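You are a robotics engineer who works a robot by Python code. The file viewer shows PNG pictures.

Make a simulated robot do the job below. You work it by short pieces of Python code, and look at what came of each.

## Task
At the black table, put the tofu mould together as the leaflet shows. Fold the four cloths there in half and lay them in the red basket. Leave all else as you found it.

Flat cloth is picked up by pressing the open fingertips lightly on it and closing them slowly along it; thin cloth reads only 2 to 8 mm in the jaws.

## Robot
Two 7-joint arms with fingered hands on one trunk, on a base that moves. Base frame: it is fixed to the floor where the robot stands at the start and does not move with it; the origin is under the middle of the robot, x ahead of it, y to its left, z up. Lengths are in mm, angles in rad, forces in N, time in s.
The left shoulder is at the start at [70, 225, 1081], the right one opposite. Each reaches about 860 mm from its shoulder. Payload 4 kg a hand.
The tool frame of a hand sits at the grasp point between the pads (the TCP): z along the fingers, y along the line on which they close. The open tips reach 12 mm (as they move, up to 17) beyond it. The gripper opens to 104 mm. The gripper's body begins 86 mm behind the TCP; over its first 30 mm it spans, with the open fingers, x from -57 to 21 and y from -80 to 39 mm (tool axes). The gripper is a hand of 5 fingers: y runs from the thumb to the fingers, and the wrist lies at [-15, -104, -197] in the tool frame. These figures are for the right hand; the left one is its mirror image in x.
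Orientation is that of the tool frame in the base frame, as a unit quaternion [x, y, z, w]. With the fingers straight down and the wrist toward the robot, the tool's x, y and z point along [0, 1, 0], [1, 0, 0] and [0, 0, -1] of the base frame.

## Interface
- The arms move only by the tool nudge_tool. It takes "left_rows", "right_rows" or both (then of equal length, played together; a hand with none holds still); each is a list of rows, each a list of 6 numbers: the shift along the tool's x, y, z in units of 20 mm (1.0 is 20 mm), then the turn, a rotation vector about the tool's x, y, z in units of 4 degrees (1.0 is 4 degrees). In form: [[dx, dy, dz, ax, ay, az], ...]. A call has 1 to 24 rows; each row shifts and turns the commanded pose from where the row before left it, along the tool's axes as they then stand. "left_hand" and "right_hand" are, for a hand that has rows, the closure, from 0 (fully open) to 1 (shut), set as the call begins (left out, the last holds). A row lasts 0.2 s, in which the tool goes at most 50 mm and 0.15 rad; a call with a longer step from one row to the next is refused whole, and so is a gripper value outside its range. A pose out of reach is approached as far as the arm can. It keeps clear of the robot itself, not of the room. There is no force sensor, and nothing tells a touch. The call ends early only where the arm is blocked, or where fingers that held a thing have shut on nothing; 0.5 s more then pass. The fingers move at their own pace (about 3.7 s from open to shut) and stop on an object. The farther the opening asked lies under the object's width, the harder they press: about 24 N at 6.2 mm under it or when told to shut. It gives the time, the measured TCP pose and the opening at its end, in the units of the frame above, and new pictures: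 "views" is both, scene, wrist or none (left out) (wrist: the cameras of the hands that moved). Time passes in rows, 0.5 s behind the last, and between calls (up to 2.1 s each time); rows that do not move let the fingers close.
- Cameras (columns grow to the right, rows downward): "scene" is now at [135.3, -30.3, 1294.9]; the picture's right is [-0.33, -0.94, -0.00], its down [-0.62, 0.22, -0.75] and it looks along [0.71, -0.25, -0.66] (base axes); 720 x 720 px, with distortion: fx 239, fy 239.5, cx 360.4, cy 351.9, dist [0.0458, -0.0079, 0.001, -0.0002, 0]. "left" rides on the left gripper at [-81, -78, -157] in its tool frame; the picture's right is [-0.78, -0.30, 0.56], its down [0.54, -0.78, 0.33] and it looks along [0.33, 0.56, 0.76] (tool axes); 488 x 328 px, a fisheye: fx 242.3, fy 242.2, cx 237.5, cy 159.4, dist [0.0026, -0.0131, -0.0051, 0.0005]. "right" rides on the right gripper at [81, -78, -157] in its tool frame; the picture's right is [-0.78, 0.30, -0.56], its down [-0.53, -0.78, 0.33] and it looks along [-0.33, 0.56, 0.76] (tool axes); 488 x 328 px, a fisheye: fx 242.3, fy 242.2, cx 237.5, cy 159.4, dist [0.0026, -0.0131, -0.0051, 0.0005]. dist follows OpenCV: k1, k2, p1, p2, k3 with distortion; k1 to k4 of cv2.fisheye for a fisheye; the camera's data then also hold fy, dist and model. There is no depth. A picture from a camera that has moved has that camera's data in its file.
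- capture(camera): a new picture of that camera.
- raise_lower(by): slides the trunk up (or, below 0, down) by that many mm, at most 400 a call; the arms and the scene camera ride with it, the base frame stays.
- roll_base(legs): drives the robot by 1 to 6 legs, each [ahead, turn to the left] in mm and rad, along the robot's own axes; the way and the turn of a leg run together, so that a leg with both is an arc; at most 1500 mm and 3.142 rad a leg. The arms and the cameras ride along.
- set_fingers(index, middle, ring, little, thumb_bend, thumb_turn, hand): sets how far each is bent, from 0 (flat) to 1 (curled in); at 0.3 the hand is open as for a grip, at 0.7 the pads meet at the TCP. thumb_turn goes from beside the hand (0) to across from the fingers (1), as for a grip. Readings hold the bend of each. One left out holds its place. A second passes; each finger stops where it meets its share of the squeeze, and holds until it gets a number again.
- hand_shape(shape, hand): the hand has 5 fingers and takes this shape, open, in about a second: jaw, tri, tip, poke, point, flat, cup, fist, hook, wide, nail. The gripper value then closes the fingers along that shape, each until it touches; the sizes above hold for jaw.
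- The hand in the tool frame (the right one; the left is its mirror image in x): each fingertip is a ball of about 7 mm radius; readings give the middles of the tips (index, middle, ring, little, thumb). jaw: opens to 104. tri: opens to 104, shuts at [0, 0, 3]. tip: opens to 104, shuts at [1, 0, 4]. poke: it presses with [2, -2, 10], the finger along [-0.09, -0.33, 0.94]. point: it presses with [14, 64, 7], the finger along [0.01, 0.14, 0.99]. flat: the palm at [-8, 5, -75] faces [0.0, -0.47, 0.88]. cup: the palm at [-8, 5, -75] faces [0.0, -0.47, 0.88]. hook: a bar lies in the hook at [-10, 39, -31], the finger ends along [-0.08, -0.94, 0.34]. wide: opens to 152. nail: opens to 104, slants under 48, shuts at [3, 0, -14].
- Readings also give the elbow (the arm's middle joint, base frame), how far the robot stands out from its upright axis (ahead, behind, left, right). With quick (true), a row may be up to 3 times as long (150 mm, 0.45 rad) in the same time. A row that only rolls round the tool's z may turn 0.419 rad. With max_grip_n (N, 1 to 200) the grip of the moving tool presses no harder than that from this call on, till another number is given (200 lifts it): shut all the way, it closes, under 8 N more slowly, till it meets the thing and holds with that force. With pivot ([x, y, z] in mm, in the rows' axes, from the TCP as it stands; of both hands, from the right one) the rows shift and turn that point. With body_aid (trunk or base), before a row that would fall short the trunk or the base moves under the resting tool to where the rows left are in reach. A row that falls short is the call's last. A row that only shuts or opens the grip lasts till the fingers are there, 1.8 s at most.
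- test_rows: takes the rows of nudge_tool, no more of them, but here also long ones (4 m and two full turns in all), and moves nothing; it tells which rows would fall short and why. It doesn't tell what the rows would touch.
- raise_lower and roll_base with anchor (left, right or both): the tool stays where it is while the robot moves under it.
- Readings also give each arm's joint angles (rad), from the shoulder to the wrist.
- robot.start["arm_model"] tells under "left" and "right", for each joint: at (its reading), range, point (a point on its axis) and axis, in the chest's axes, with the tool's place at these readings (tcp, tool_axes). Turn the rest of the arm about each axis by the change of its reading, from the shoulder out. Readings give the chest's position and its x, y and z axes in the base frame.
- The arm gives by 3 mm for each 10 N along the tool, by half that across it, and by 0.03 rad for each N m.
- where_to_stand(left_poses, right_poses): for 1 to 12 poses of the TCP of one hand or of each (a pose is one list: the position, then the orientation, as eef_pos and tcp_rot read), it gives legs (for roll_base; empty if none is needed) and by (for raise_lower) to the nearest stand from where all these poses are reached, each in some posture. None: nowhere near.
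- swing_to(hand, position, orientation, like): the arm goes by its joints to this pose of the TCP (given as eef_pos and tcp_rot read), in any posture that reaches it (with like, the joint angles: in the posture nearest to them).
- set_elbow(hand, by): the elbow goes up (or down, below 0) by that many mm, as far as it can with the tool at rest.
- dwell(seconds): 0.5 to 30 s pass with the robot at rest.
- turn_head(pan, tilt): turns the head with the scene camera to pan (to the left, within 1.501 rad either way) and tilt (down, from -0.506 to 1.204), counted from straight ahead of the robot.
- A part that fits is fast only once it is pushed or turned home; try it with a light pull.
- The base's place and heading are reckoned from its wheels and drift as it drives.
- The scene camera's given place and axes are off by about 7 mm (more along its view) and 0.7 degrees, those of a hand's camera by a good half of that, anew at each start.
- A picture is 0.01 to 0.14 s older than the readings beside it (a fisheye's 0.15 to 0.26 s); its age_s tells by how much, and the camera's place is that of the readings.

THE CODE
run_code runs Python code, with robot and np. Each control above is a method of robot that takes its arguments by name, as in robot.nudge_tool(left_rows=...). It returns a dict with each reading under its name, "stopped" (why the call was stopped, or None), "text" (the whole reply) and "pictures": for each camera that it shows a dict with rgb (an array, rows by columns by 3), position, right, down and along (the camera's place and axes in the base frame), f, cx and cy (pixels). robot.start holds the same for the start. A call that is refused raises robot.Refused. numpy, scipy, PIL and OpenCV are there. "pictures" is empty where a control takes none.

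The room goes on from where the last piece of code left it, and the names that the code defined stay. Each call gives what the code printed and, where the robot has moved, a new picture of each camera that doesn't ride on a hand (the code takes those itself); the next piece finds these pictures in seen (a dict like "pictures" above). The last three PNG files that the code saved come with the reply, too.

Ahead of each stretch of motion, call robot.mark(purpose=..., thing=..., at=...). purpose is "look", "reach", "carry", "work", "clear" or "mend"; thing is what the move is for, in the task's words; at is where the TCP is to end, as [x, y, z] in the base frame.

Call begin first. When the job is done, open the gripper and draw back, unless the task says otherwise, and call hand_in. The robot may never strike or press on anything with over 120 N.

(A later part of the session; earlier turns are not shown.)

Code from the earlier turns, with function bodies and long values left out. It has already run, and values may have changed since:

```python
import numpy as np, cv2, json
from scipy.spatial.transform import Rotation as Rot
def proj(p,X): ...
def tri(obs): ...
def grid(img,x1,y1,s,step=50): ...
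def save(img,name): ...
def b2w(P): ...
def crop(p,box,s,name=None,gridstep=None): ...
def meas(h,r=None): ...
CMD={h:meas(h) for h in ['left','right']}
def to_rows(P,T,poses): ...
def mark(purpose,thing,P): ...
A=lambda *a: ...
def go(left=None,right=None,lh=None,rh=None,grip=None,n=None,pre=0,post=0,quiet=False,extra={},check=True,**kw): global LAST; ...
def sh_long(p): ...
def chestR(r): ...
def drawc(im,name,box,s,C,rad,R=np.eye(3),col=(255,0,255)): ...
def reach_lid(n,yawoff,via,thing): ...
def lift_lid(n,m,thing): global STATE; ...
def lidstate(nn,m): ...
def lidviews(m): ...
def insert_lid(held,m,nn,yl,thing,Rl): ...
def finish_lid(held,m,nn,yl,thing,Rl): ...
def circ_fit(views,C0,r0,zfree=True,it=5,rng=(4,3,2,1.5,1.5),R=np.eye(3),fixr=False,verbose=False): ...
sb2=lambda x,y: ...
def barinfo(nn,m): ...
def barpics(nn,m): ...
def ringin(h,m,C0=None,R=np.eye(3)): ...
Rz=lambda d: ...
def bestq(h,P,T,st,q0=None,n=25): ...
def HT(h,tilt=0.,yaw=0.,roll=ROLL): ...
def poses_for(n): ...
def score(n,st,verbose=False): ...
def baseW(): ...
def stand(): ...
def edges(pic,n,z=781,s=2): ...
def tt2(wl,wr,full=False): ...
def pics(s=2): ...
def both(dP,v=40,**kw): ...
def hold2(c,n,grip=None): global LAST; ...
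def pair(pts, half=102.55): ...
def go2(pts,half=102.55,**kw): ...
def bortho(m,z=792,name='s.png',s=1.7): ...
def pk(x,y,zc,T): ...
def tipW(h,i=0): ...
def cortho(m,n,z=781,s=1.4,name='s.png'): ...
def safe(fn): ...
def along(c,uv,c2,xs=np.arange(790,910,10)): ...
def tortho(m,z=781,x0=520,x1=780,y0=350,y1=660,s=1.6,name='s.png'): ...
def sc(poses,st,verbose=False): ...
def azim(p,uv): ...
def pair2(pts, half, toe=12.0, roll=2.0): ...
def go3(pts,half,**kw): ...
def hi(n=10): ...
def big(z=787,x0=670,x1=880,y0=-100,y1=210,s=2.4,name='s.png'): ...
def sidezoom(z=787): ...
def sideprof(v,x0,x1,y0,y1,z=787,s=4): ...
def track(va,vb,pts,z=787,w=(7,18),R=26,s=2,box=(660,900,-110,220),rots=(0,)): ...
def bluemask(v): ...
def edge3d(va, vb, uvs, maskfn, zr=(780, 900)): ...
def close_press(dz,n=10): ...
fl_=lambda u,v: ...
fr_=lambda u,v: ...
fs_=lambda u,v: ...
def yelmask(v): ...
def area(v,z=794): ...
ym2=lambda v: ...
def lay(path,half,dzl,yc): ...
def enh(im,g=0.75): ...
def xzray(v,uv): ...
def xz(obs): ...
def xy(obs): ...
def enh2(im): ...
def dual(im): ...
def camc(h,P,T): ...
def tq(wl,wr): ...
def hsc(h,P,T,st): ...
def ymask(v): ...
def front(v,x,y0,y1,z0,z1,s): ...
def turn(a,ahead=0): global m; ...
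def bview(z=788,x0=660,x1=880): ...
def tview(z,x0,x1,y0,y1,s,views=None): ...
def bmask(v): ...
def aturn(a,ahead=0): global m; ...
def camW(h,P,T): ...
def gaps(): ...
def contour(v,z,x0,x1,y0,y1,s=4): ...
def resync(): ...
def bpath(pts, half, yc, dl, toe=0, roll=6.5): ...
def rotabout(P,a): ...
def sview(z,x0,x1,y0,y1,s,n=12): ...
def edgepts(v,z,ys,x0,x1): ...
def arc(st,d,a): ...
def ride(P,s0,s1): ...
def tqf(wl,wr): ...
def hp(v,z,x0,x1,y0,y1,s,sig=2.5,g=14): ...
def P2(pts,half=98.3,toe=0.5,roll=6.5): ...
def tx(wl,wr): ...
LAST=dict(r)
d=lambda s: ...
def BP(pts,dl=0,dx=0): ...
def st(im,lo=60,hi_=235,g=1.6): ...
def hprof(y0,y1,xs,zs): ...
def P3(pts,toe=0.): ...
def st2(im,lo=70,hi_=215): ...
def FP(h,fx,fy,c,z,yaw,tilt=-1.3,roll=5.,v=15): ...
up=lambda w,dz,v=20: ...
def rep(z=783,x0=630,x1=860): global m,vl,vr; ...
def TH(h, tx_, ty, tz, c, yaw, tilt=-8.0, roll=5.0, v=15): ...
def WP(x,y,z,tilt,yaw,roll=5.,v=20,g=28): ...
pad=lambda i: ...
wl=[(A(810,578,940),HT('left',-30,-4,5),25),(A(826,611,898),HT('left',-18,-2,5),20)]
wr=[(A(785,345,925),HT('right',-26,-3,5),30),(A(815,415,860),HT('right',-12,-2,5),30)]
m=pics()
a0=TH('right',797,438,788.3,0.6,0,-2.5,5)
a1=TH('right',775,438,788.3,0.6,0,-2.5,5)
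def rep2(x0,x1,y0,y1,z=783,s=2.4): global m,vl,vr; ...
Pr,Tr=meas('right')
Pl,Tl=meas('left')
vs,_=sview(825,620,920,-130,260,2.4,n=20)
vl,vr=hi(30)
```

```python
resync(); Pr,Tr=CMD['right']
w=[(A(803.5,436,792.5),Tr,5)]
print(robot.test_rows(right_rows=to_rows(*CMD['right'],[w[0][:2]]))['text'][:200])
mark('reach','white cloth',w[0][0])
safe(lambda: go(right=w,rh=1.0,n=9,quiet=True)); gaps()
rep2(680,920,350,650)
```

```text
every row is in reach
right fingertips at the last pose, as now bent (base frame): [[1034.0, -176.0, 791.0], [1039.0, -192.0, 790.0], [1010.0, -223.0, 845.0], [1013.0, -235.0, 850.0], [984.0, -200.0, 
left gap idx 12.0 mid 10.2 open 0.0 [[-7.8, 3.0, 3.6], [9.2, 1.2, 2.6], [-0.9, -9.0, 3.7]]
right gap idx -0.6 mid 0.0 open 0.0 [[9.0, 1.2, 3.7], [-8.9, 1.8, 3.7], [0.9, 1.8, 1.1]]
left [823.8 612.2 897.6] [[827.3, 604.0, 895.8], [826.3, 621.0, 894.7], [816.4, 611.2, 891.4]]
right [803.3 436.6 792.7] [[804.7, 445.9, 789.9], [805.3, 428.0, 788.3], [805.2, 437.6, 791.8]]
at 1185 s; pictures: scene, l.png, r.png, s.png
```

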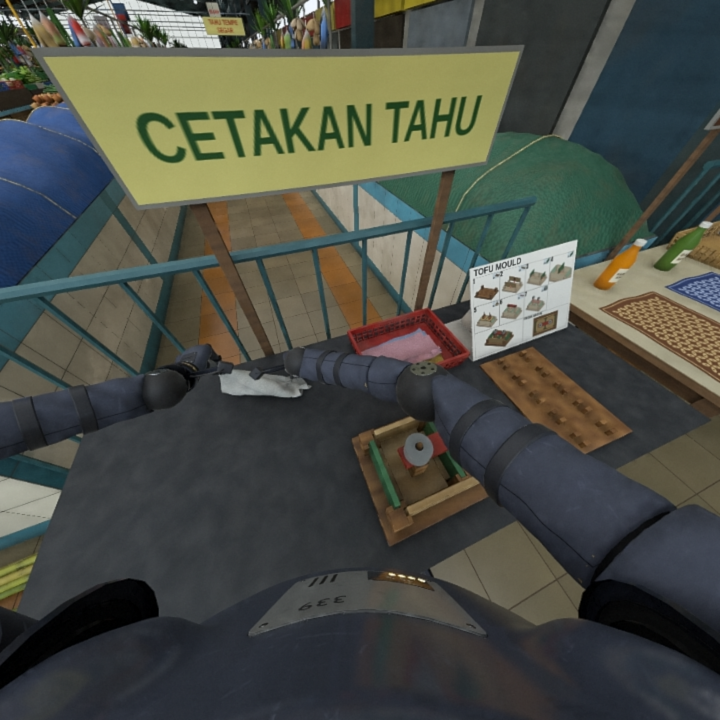

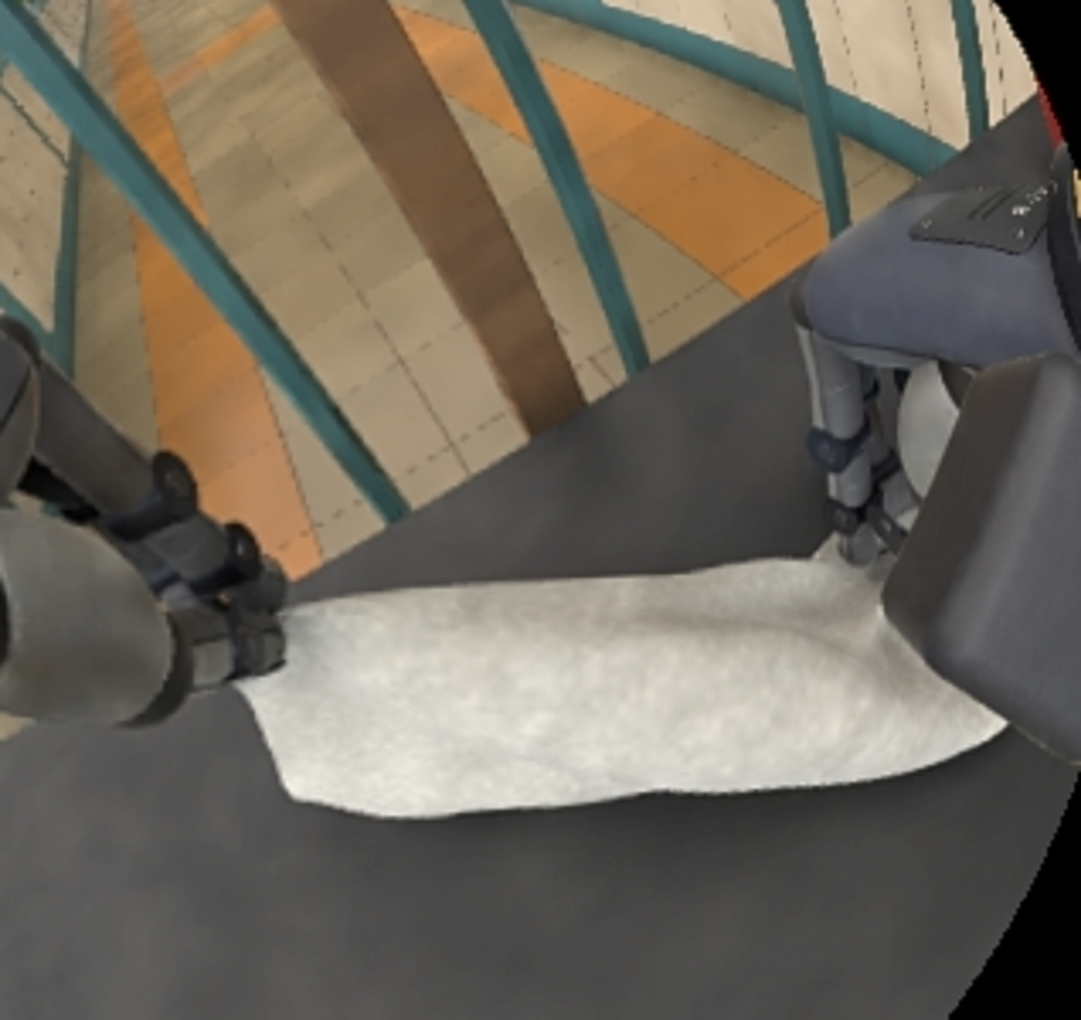

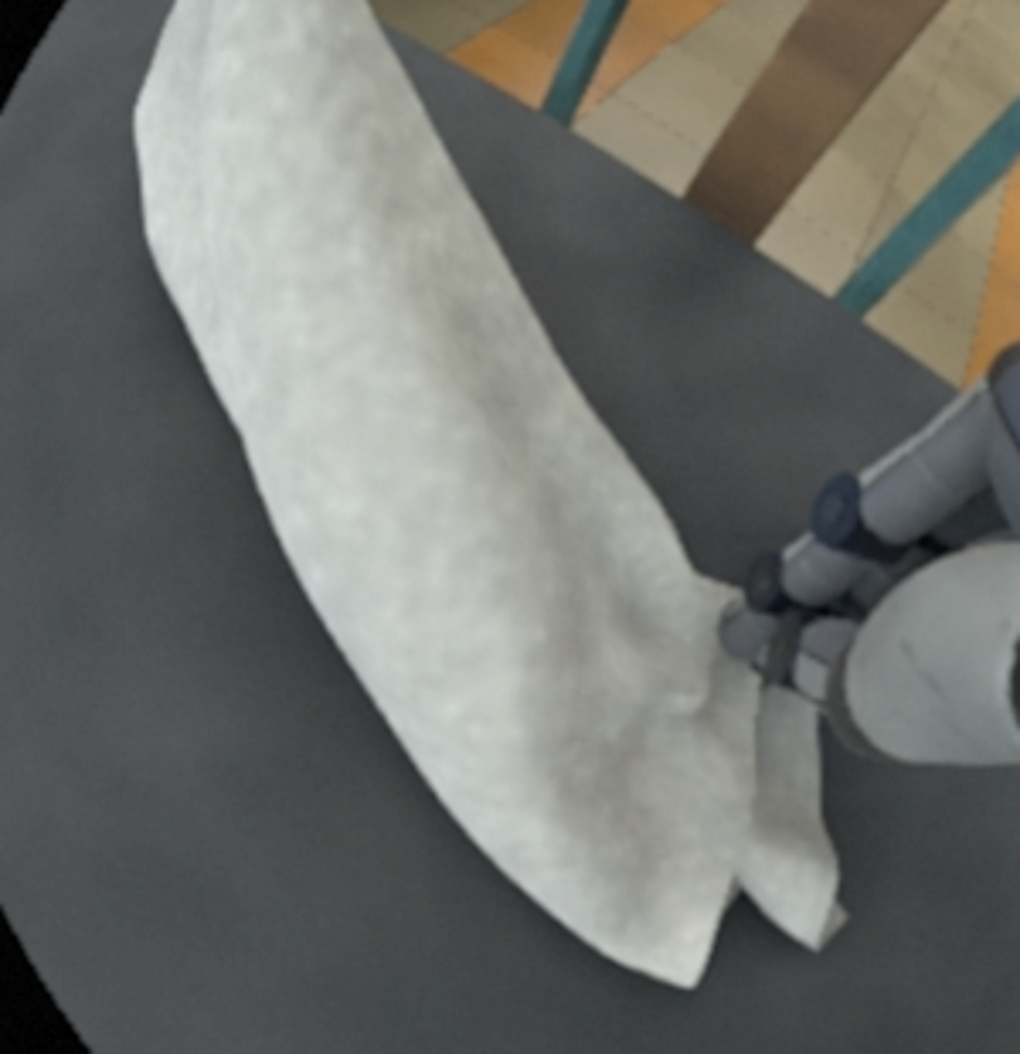

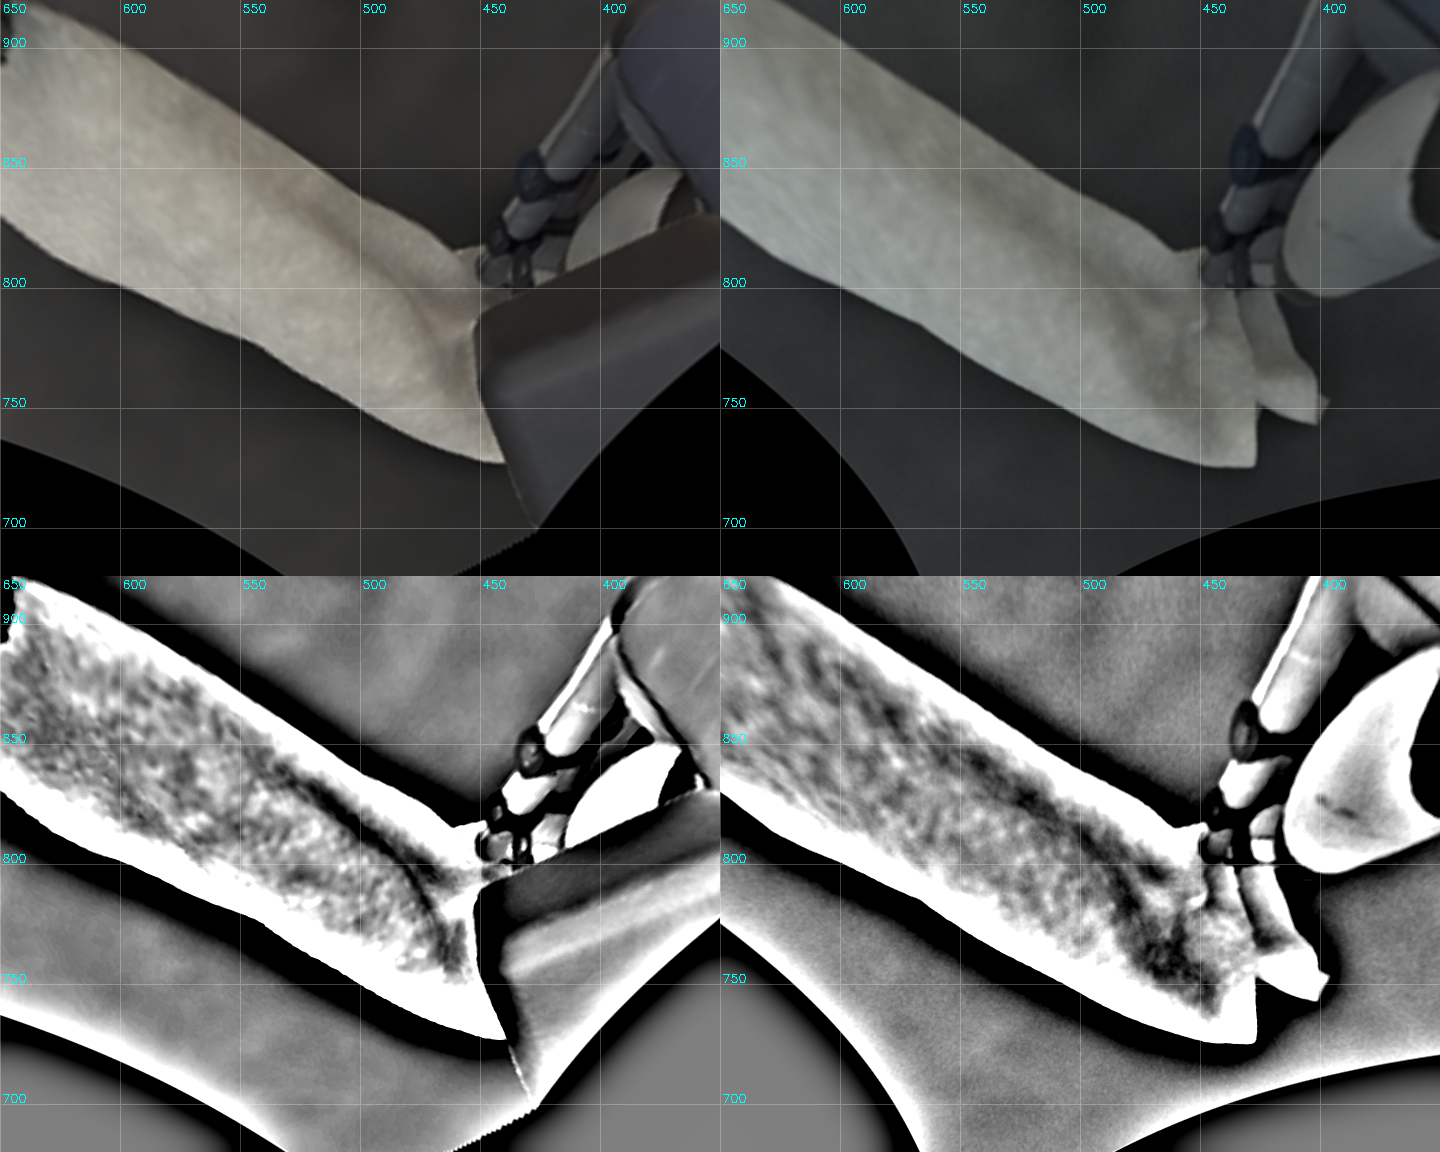

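```python
resync()
wl=[(A(812,608,912),HT('left',-17,-2,5),12),(A(785,600,935),HT('left',-14,-2,5),15)]
wr=[(A(800,432,815),HT('right',-6,0,9),15),(A(785,420,862),HT('right',-14,0,22),20)]
print(tx(wl,wr),camW('left',*wl[-1][:2]),camW('right',*wr[-1][:2]))
mark('mend','white cloth',A(790,453,812))
safe(lambda: go(left=wl,right=wr,rh=0.55,quiet=True)); gaps()
rep2(680,920,350,650)
```

```text
exact N=6 every row is in reach [ 667.5  537.1 1074.7] [ 666.8  436.3 1013.8]
left gap idx 12.0 mid 10.2 open 0.0 [[-7.8, 3.0, 3.6], [9.2, 1.2, 2.6], [-0.9, -9.0, 3.7]]
right gap idx 62.8 mid 62.0 open 46.7 [[8.9, 30.8, 4.0], [-9.3, 30.0, 3.4], [0.6, -32.0, 2.6]]
left [784.7 600.1 934.7] [[788.0, 591.9, 932.6], [787.0, 609.0, 931.7], [776.8, 599.1, 929.0]]
right [784.6 419.1 862.3] [[814.6, 428.7, 869.6], [815.3, 411.6, 863.4], [754.2, 420.8, 852.2]]
at 1187 s; pictures: scene, l.png, r.png, s.png
```

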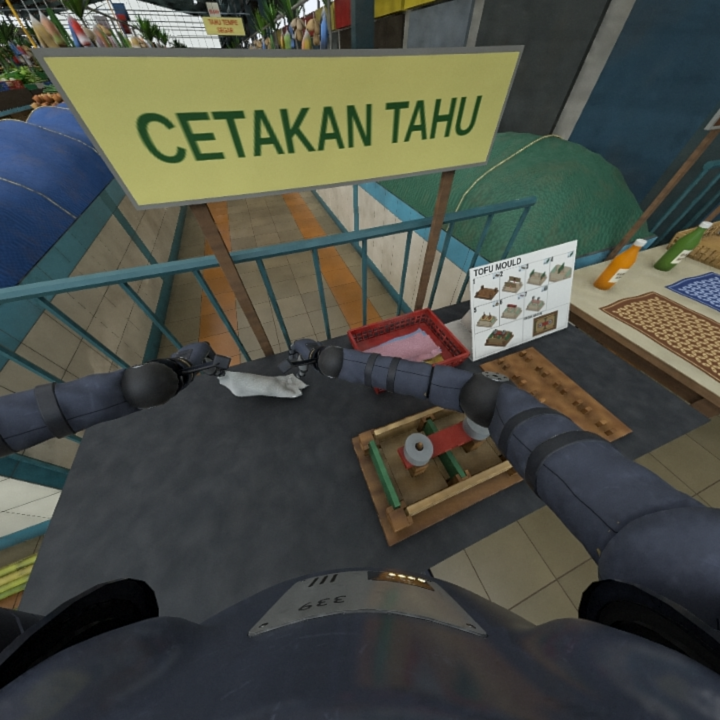

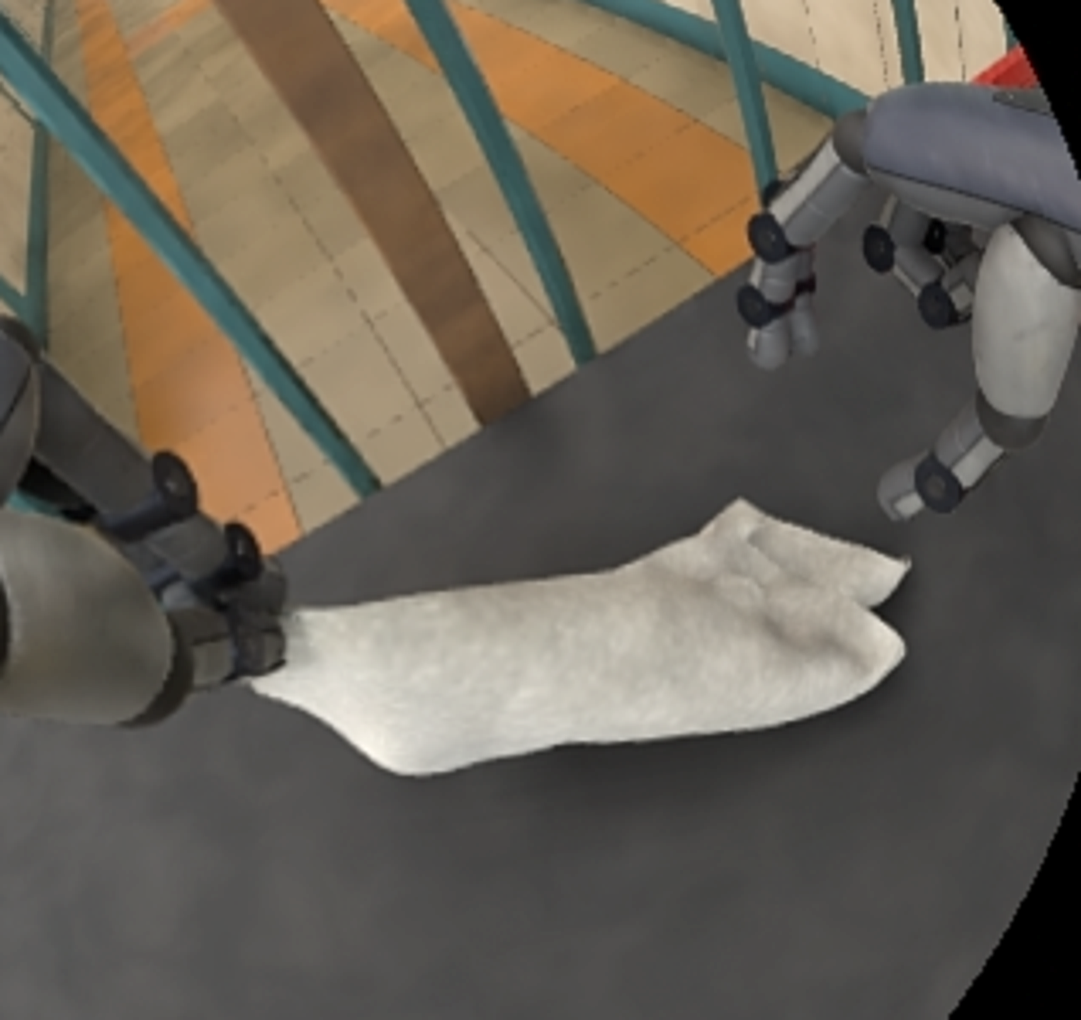

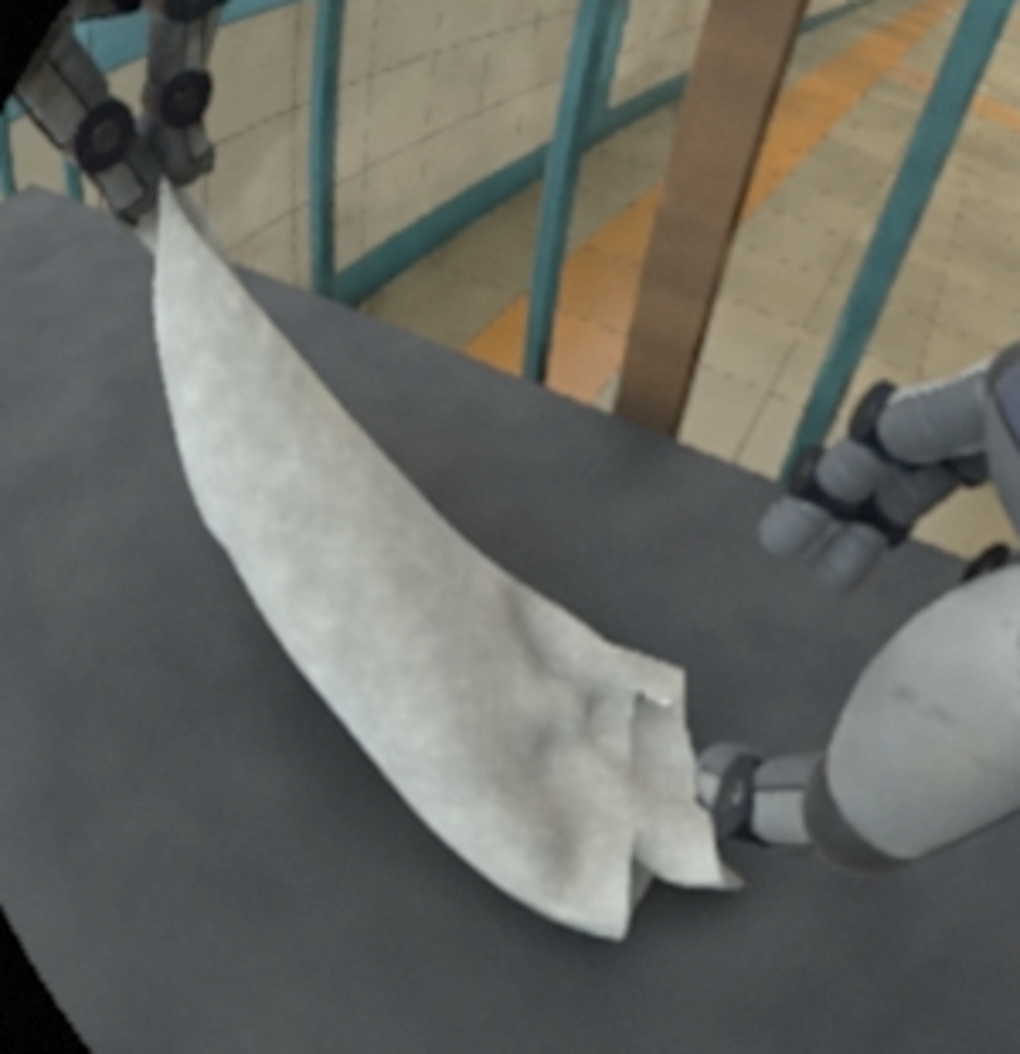

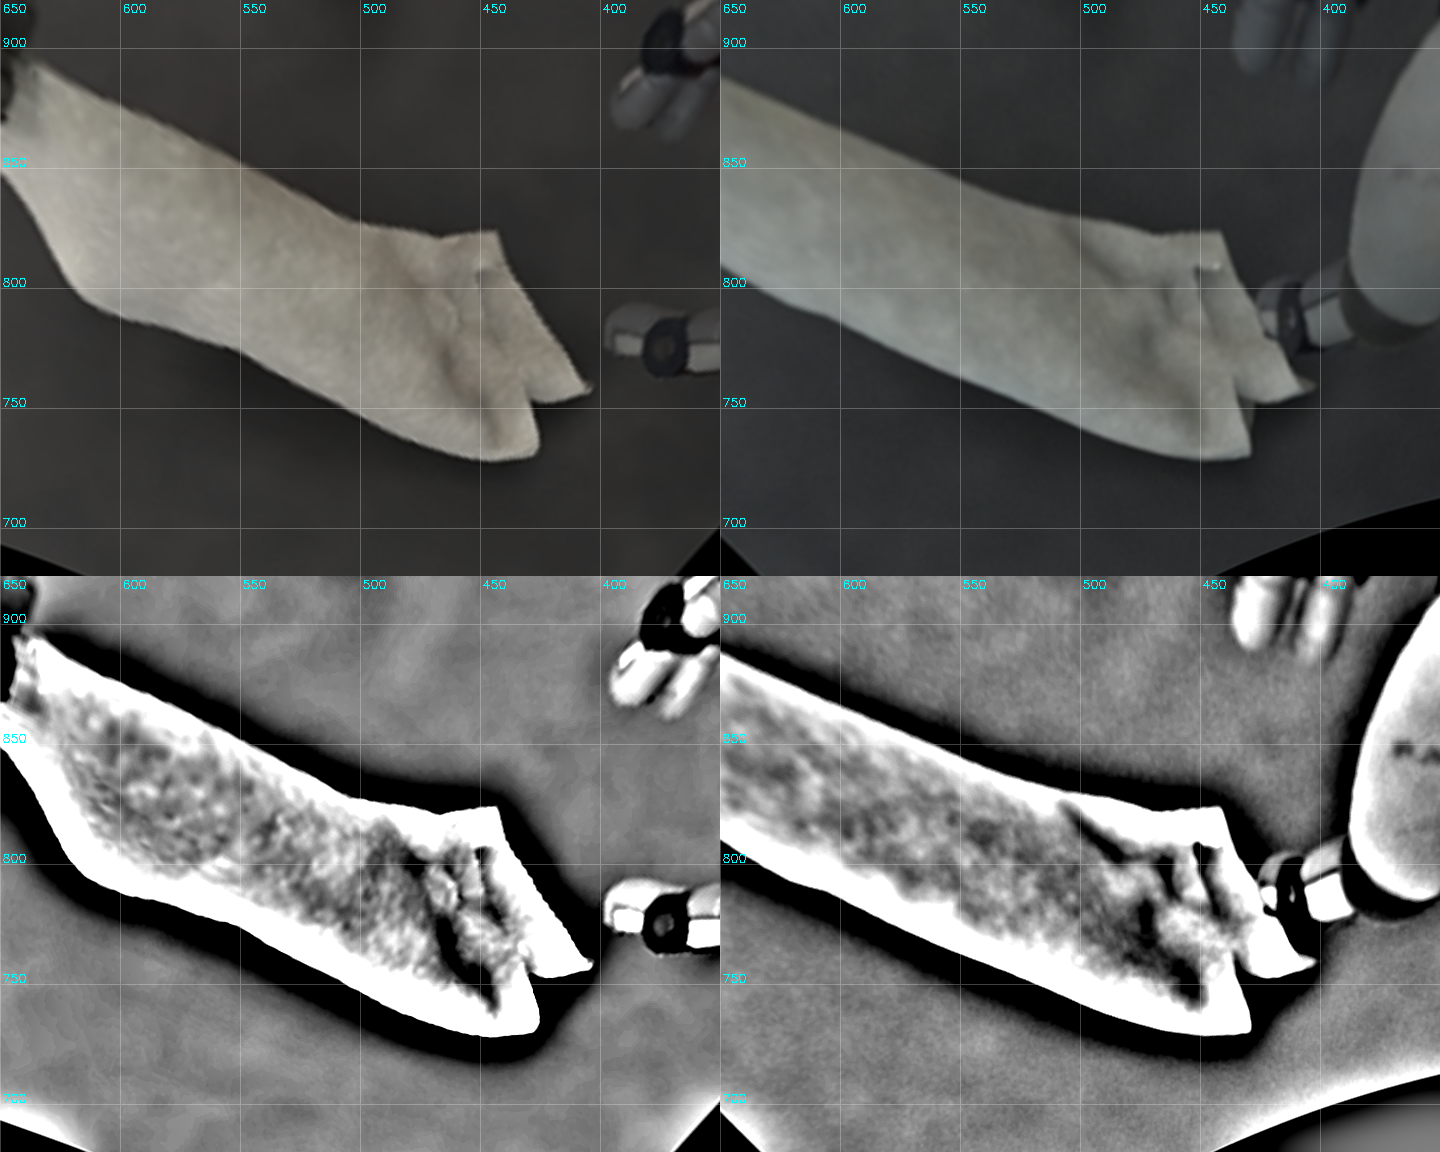

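```python
wl=[(A(785,560,1000),HT('left',-22,-2,5),35),(A(780,490,1060),HT('left',-30,-2,5),35),(A(770,400,1085),HT('left',-34,-2,5),30)]
wr=[(A(775,370,900),HT('right',-22,0,16),35),(A(755,300,925),HT('right',-32,0,10),35),(A(735,255,930),HT('right',-40,0,8),30)]
print(tx(wl,wr),camW('left',*wl[-1][:2]),camW('right',*wr[-1][:2]))
mark('mend','white cloth',A(770,400,1085))
r=safe(lambda: go(left=wl,right=wr,quiet=True)); gaps()
print(b2w(LAST['right_elbow']))
m=pics(); vl,vr=hi(14)
save(enh(crop(vl,(0,0,488,328),2.6)),'l.png'); save(enh(crop(vr,(0,0,488,328),2.6)),'r.png')
vs,_=sview(825,620,920,-130,260,2.4); save(enh(crop(vs,(200,250,400,420),6)),'s.png')
```

```text
exact N=9 every row is in reach [ 611.7  338.5 1176.9] [ 568.1  313.4 1007.6]
left gap idx 10.8 mid 10.2 open 0.0 [[-7.9, 1.8, 4.0], [9.2, 1.2, 2.6], [-0.9, -9.0, 3.7]]
right gap idx 62.8 mid 62.0 open 46.7 [[8.9, 30.8, 4.0], [-9.3, 30.0, 3.4], [0.6, -32.0, 2.6]]
[ 308.3   -5.4 1031. ]
at 1192 s; pictures: scene, l.png, r.png, s.png
```

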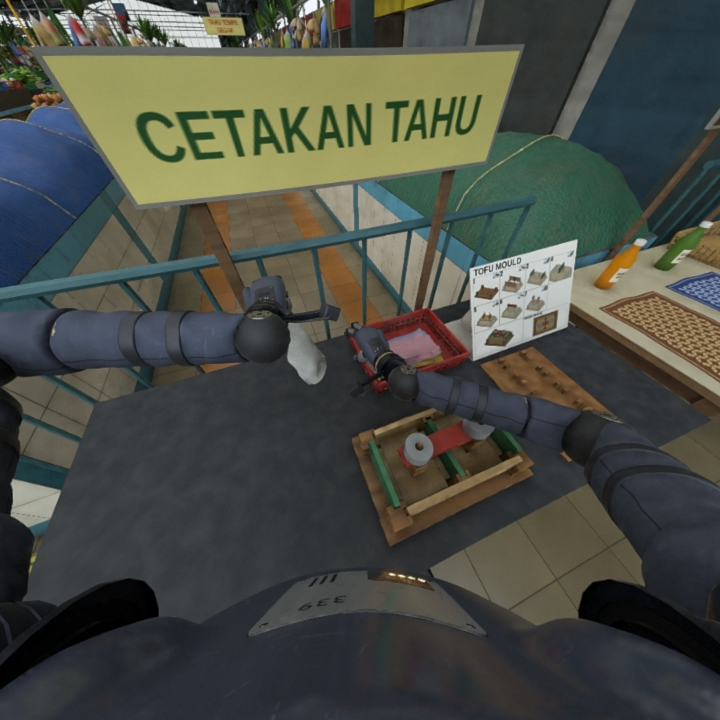

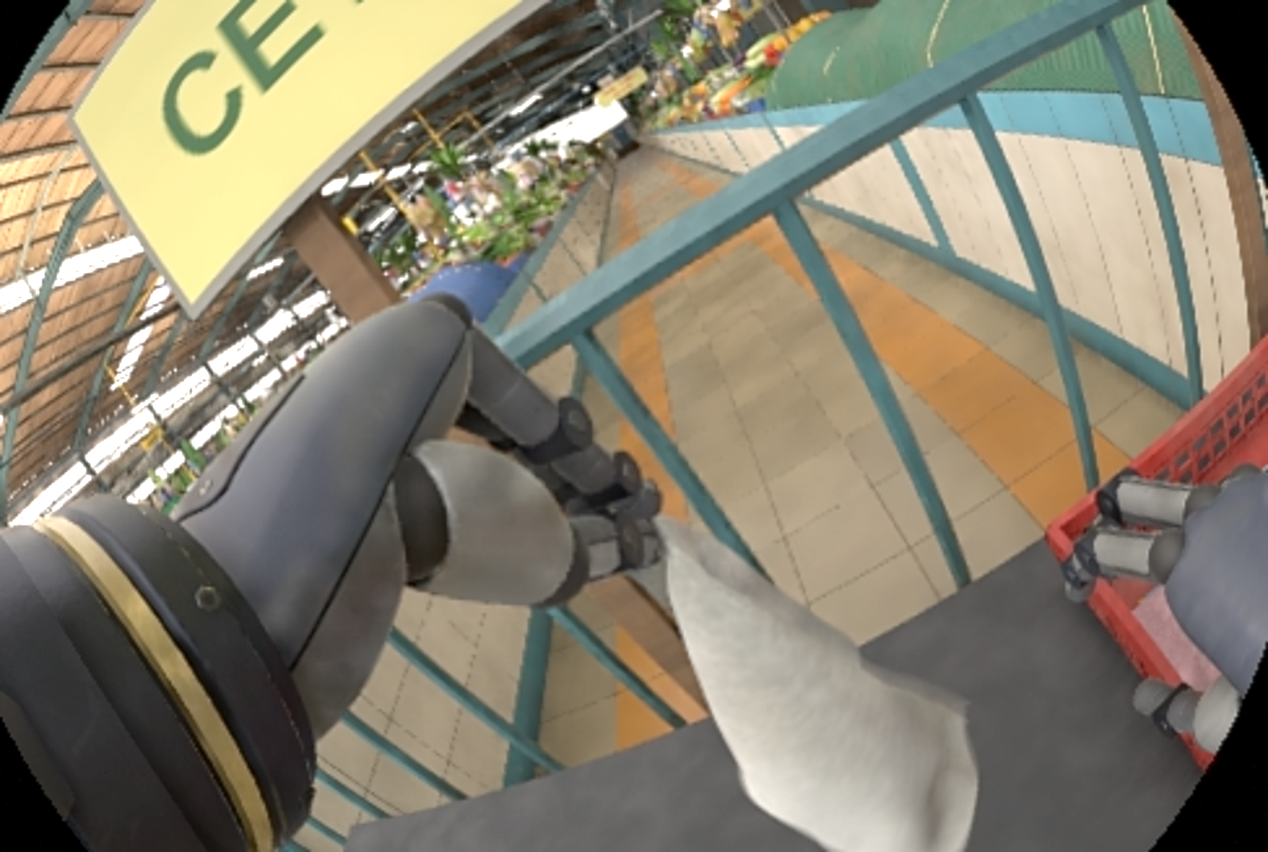

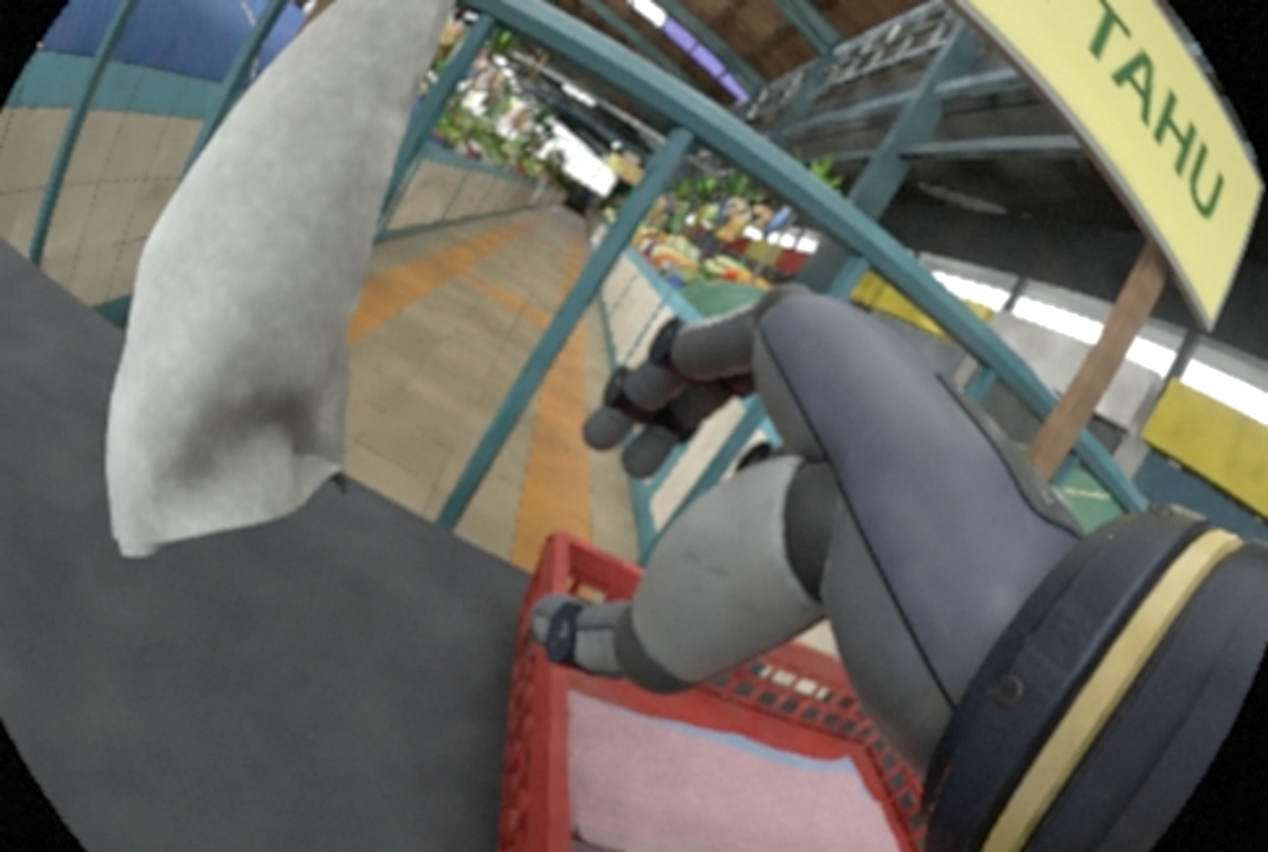

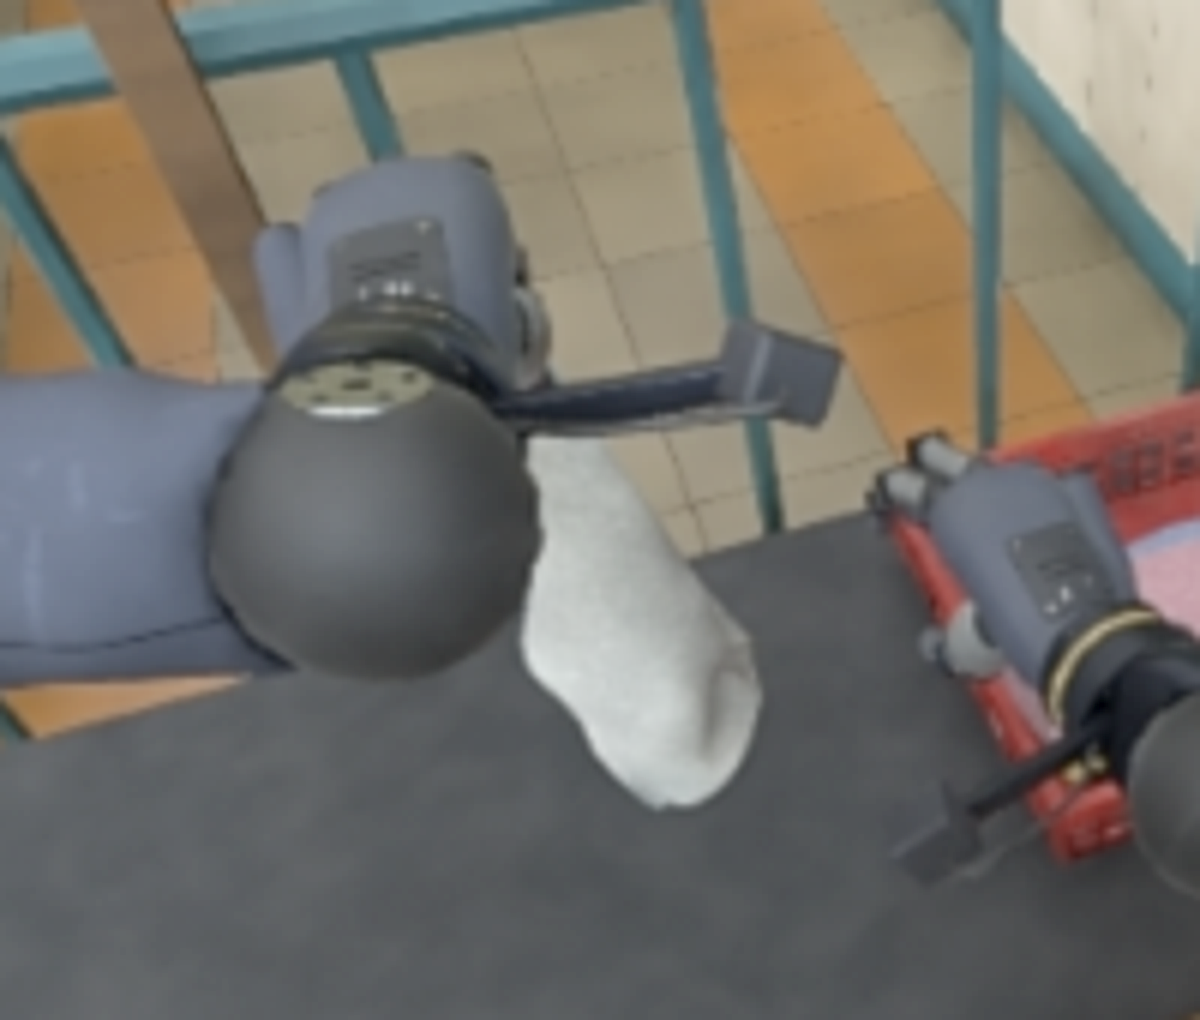

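```python
vl,vr=hi(40); vs,_=sview(825,620,920,-130,260,2.4,n=30)
a=crop(vl,(300,230,400,328),8,gridstep=10); b=crop(vr,(35,125,145,223),8,gridstep=10)
save(enh(np.hstack([a,b])),'l.png')
save(enh(crop(vs,(280,320,345,392),14,gridstep=10)),'s.png')
X,e=tri([(vl,np.array((966,703))/2.6-0.3),(vr,np.array((340,468))/2.6-0.3)]); print('tip',X.round(1),e,proj(vs,X))
X,e=tri([(vs,np.array((200+660/6,250+808/6))-0.4),(vr,np.array((122,553))/2.6-0.3)]); print('low',X.round(1),e,proj(vl,X))
X,e=tri([(vl,np.array((862,648))/2.6-0.3),(vr,np.array((349,335))/2.6-0.3)]); print('kink',X.round(1),e,proj(vs,X))
print(meas('left')[0])
```

```text
tip [779.1 332.7 878.1] [array([-2.3,  2.2]), array([4. , 1.1])] [[324.  353.8]]
low [730.3 398.7 821. ] [array([-0. , -0.3]), array([-0.5,  0.5])] [[344.5 334.2]]
kink [825.  364.8 908.4] [array([ 0.1, -0.1]), array([-0.1, -0. ])] [[308.1 339.5]]
[ 770.3  400.2 1085.4]
at 1192 s; pictures: l.png, s.png
```

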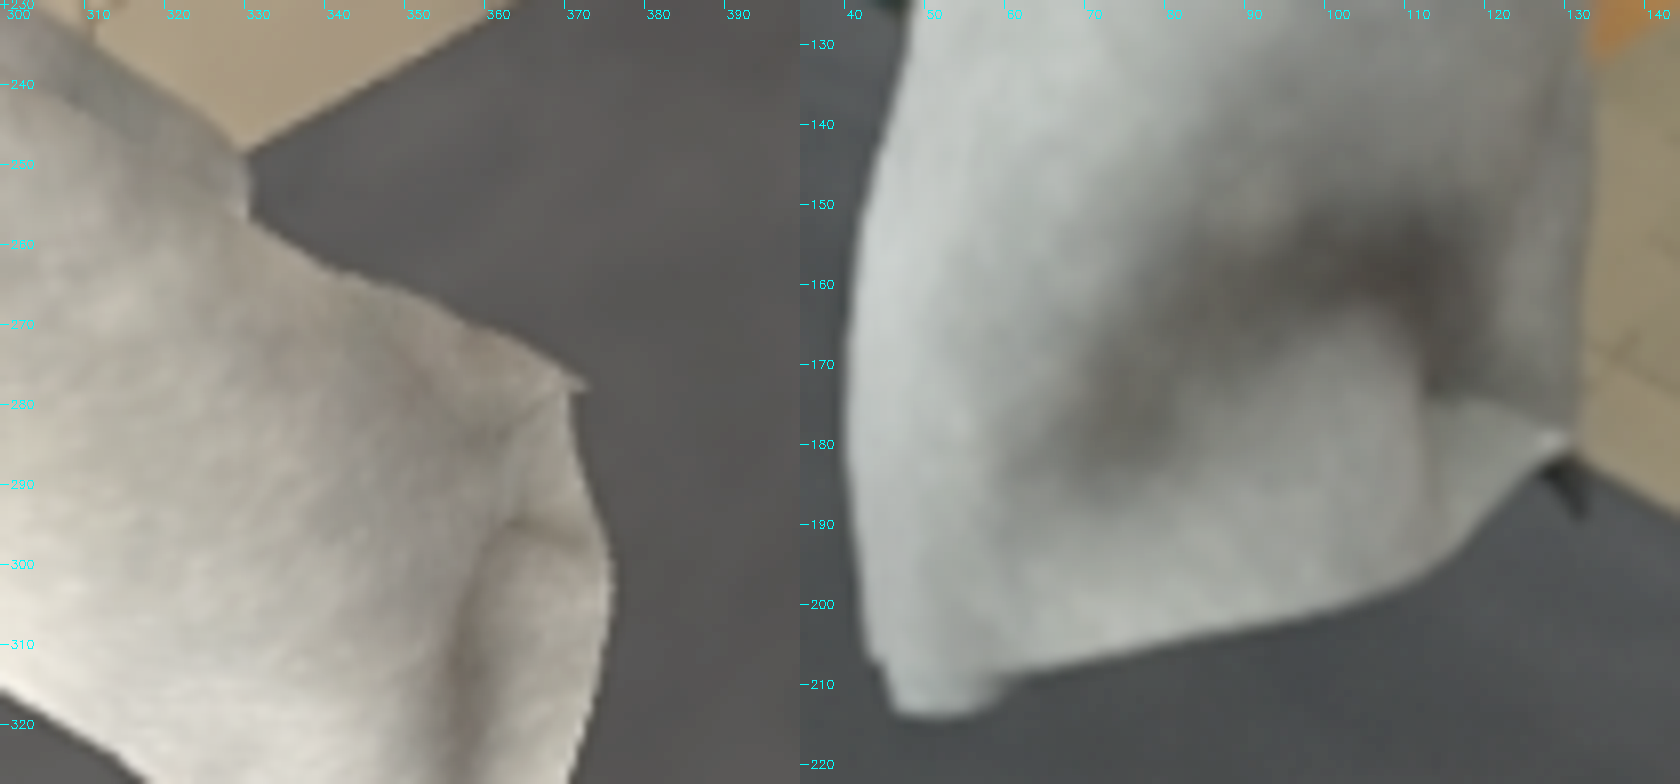

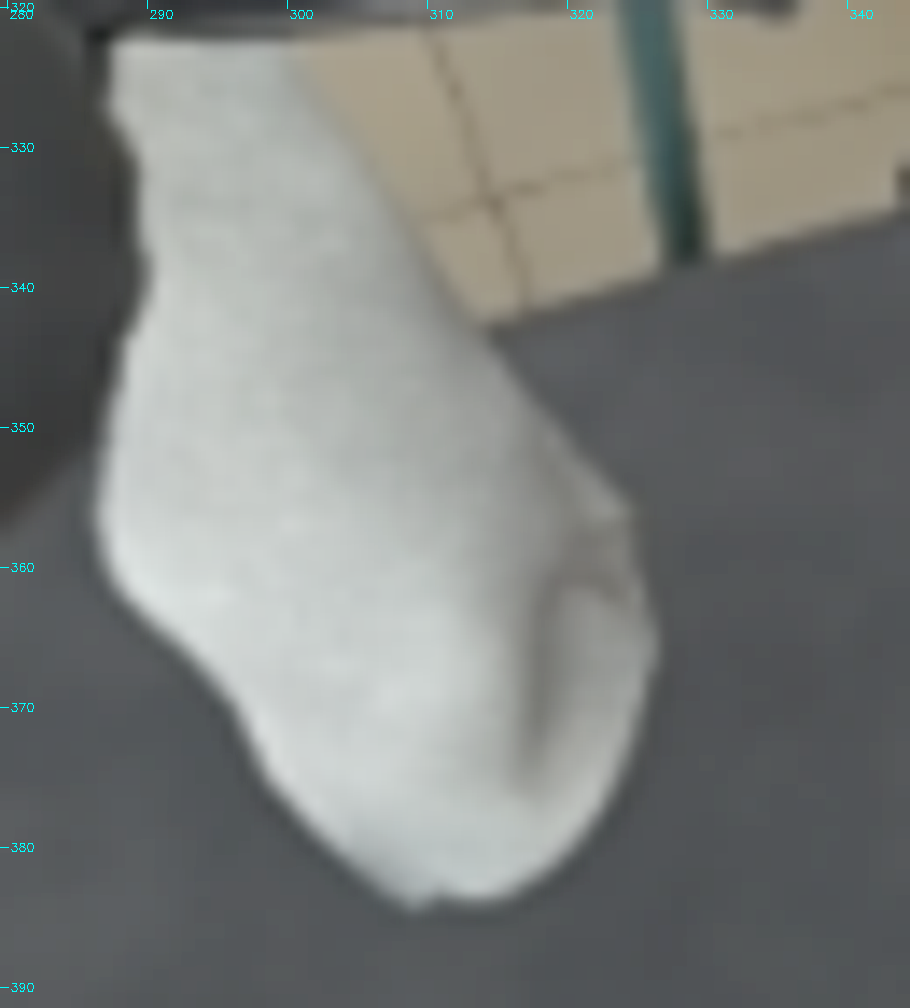

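```python
for k,obs in {'tipA':[(vl,(372.5,277.5)),(vr,(130.5,179.5)),(vs,(324.5,356))],'tipA2':[(vl,(370.3,278.5)),(vr,(130.5,179.5))],'tipB':[(vl,(372.5,277.5)),(vr,(132.5,189)),(vs,(324.5,356))],'dent':[(vl,(363,295)),(vr,(112,174)),(vs,(319.5,361))],'edge':[(vl,(376,303)),(vr,(114,196)),(vs,(326.5,365))]}.items():
    X,e=tri([(v,np.array(u,float)) for v,u in obs]); print(k,X.round(1),e)
def msk(v,seed,th):
    im=v['rgb'].astype(float); g=im.mean(2); sat=(im.max(2)-im.min(2))/(g+1)
    mk=((g>th)&(sat<0.2)).astype(np.uint8); n,l=cv2.connectedComponents(mk); return (l==l[seed[1],seed[0]])
ml=msk(vl,(320,290),105); mr=msk(vr,(80,120),72); ms=msk(vs,(303,355),105)
save(np.hstack([ml,mr]).astype(np.uint8)*255,'l.png')
xs=np.arange(700,880,1.5); ys=np.arange(470,300,-1.5); out=[]
for z in (850,865,880,900,920,950):
    X,Y=np.meshgrid(xs[::-1],ys,indexing='ij'); P=np.c_[X.ravel(),Y.ravel(),np.full(X.size,z)]; ch=[]
    for v,mk in ((vl,ml),(vr,mr),(vs,ms)):
        uv=proj(v,P).astype(np.float32); ch.append(cv2.remap(mk.astype(np.uint8)*255,uv[:,0].reshape(X.shape),uv[:,1].reshape(X.shape),cv2.INTER_LINEAR))
    im=cv2.resize(np.dstack(ch),None,fx=3.6,fy=3.6); im=grid(np.ascontiguousarray(im),xs[-1],ys[0],2.4); cv2.putText(im,str(z),(150,30),0,0.8,(255,128,0),2); out.append(im)
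save(np.vstack([np.hstack(out[:3]),np.hstack(out[3:])]),'s.png')
```

```text
tipA [763.6 333.6 886.6] [array([-1.3,  1.2]), array([1.2, 0.7]), array([ 0.2, -0.2])]
tipA2 [764.8 334.8 886. ] [array([-0.2,  0.1]), array([0.3, 0.1])]
tipB [773.4 331.6 872.3] [array([-0.6, -0.6]), array([-0.9, -0.7]), array([0.6, 0.3])]
dent [745.9 351.3 892. ] [array([-0.6, -0.5]), array([-2.2, -0.2]), array([ 0.7, -0.2])]
edge [728.6 338.7 886.6] [array([ 1.1, -0.9]), array([-1.5, -0.6]), array([-0.1,  0.1])]
at 1192 s; pictures: l.png, s.png
```

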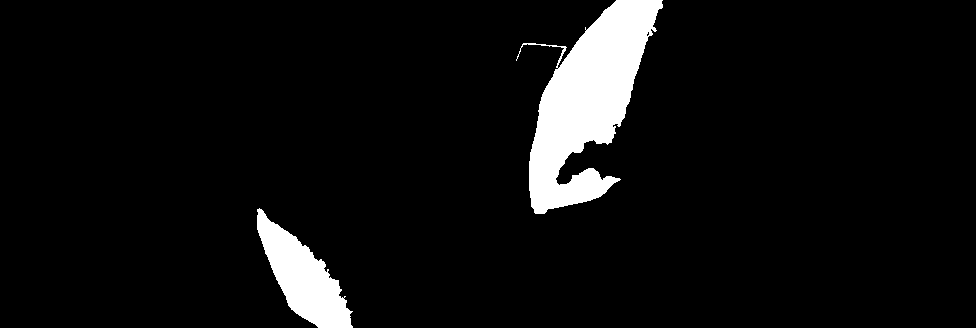

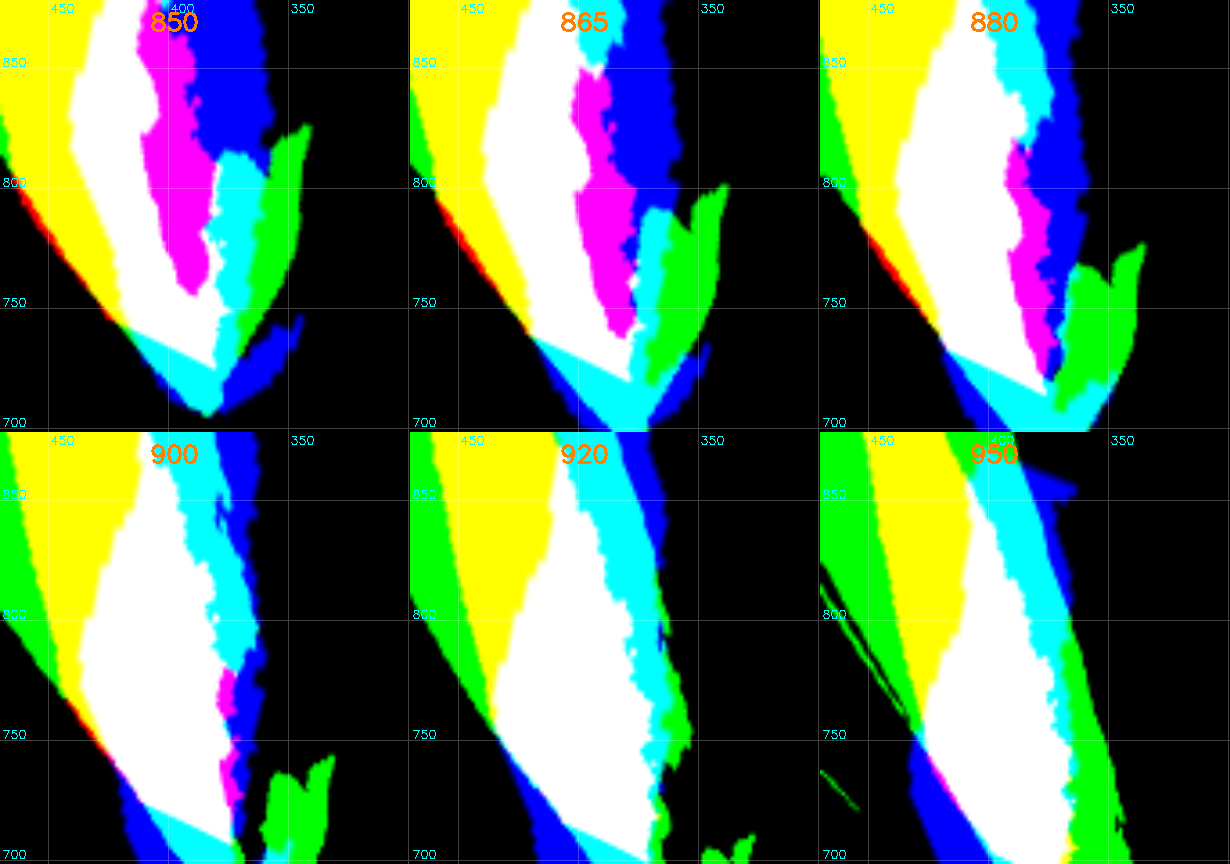

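```python
wl=[(A(782,425,1083),HT('left',-34,-28,5),20),(A(795,450,1080),HT('left',-34,-55,5),20)]
wr=[(A(755,270,928),HT('right',-30,10,20),20),(A(775,290,925),HT('right',-20,22,32),20)]
print(tx(wl,wr),camW('left',*wl[-1][:2]),camW('right',*wr[-1][:2]),wr[-1][0]+wr[-1][1]@A(-15,-104,-197), wr[-1][1].round(2))
mark('mend','white cloth',A(775,290,925))
r=safe(lambda: go(left=wl,right=wr,n=12,post=3,quiet=True)); gaps()
print(b2w(LAST['right_elbow']))
m=pics(); vl,vr=hi(20)
save(enh(crop(vl,(0,0,488,328),2.6)),'l.png'); save(enh(crop(vr,(0,0,488,328),2.6)),'r.png')
vs,_=sview(825,620,920,-130,260,2.4,n=20); save(enh(crop(vs,(220,270,380,410),7,gridstep=10)),'s.png')
```

```text
exact N=8 every row is in reach [ 650.6  539.4 1171.9] [ 656.6  226.5 1063.8] [ 677.8  124.4 1039. ] [[-0.5  0.9  0.1]
 [ 0.7  0.3  0.6]
 [ 0.5  0.3 -0.8]]
left gap idx 11.3 mid 10.1 open 0.0 [[-6.8, 2.4, 4.3], [9.2, 1.2, 2.6], [0.3, -8.9, 4.0]]
right gap idx 62.8 mid 62.0 open 46.7 [[8.9, 30.8, 4.0], [-9.3, 30.0, 3.4], [0.6, -32.0, 2.6]]
[ 429.7   25.  1202. ]
at 1198 s; pictures: scene, l.png, r.png, s.png
```

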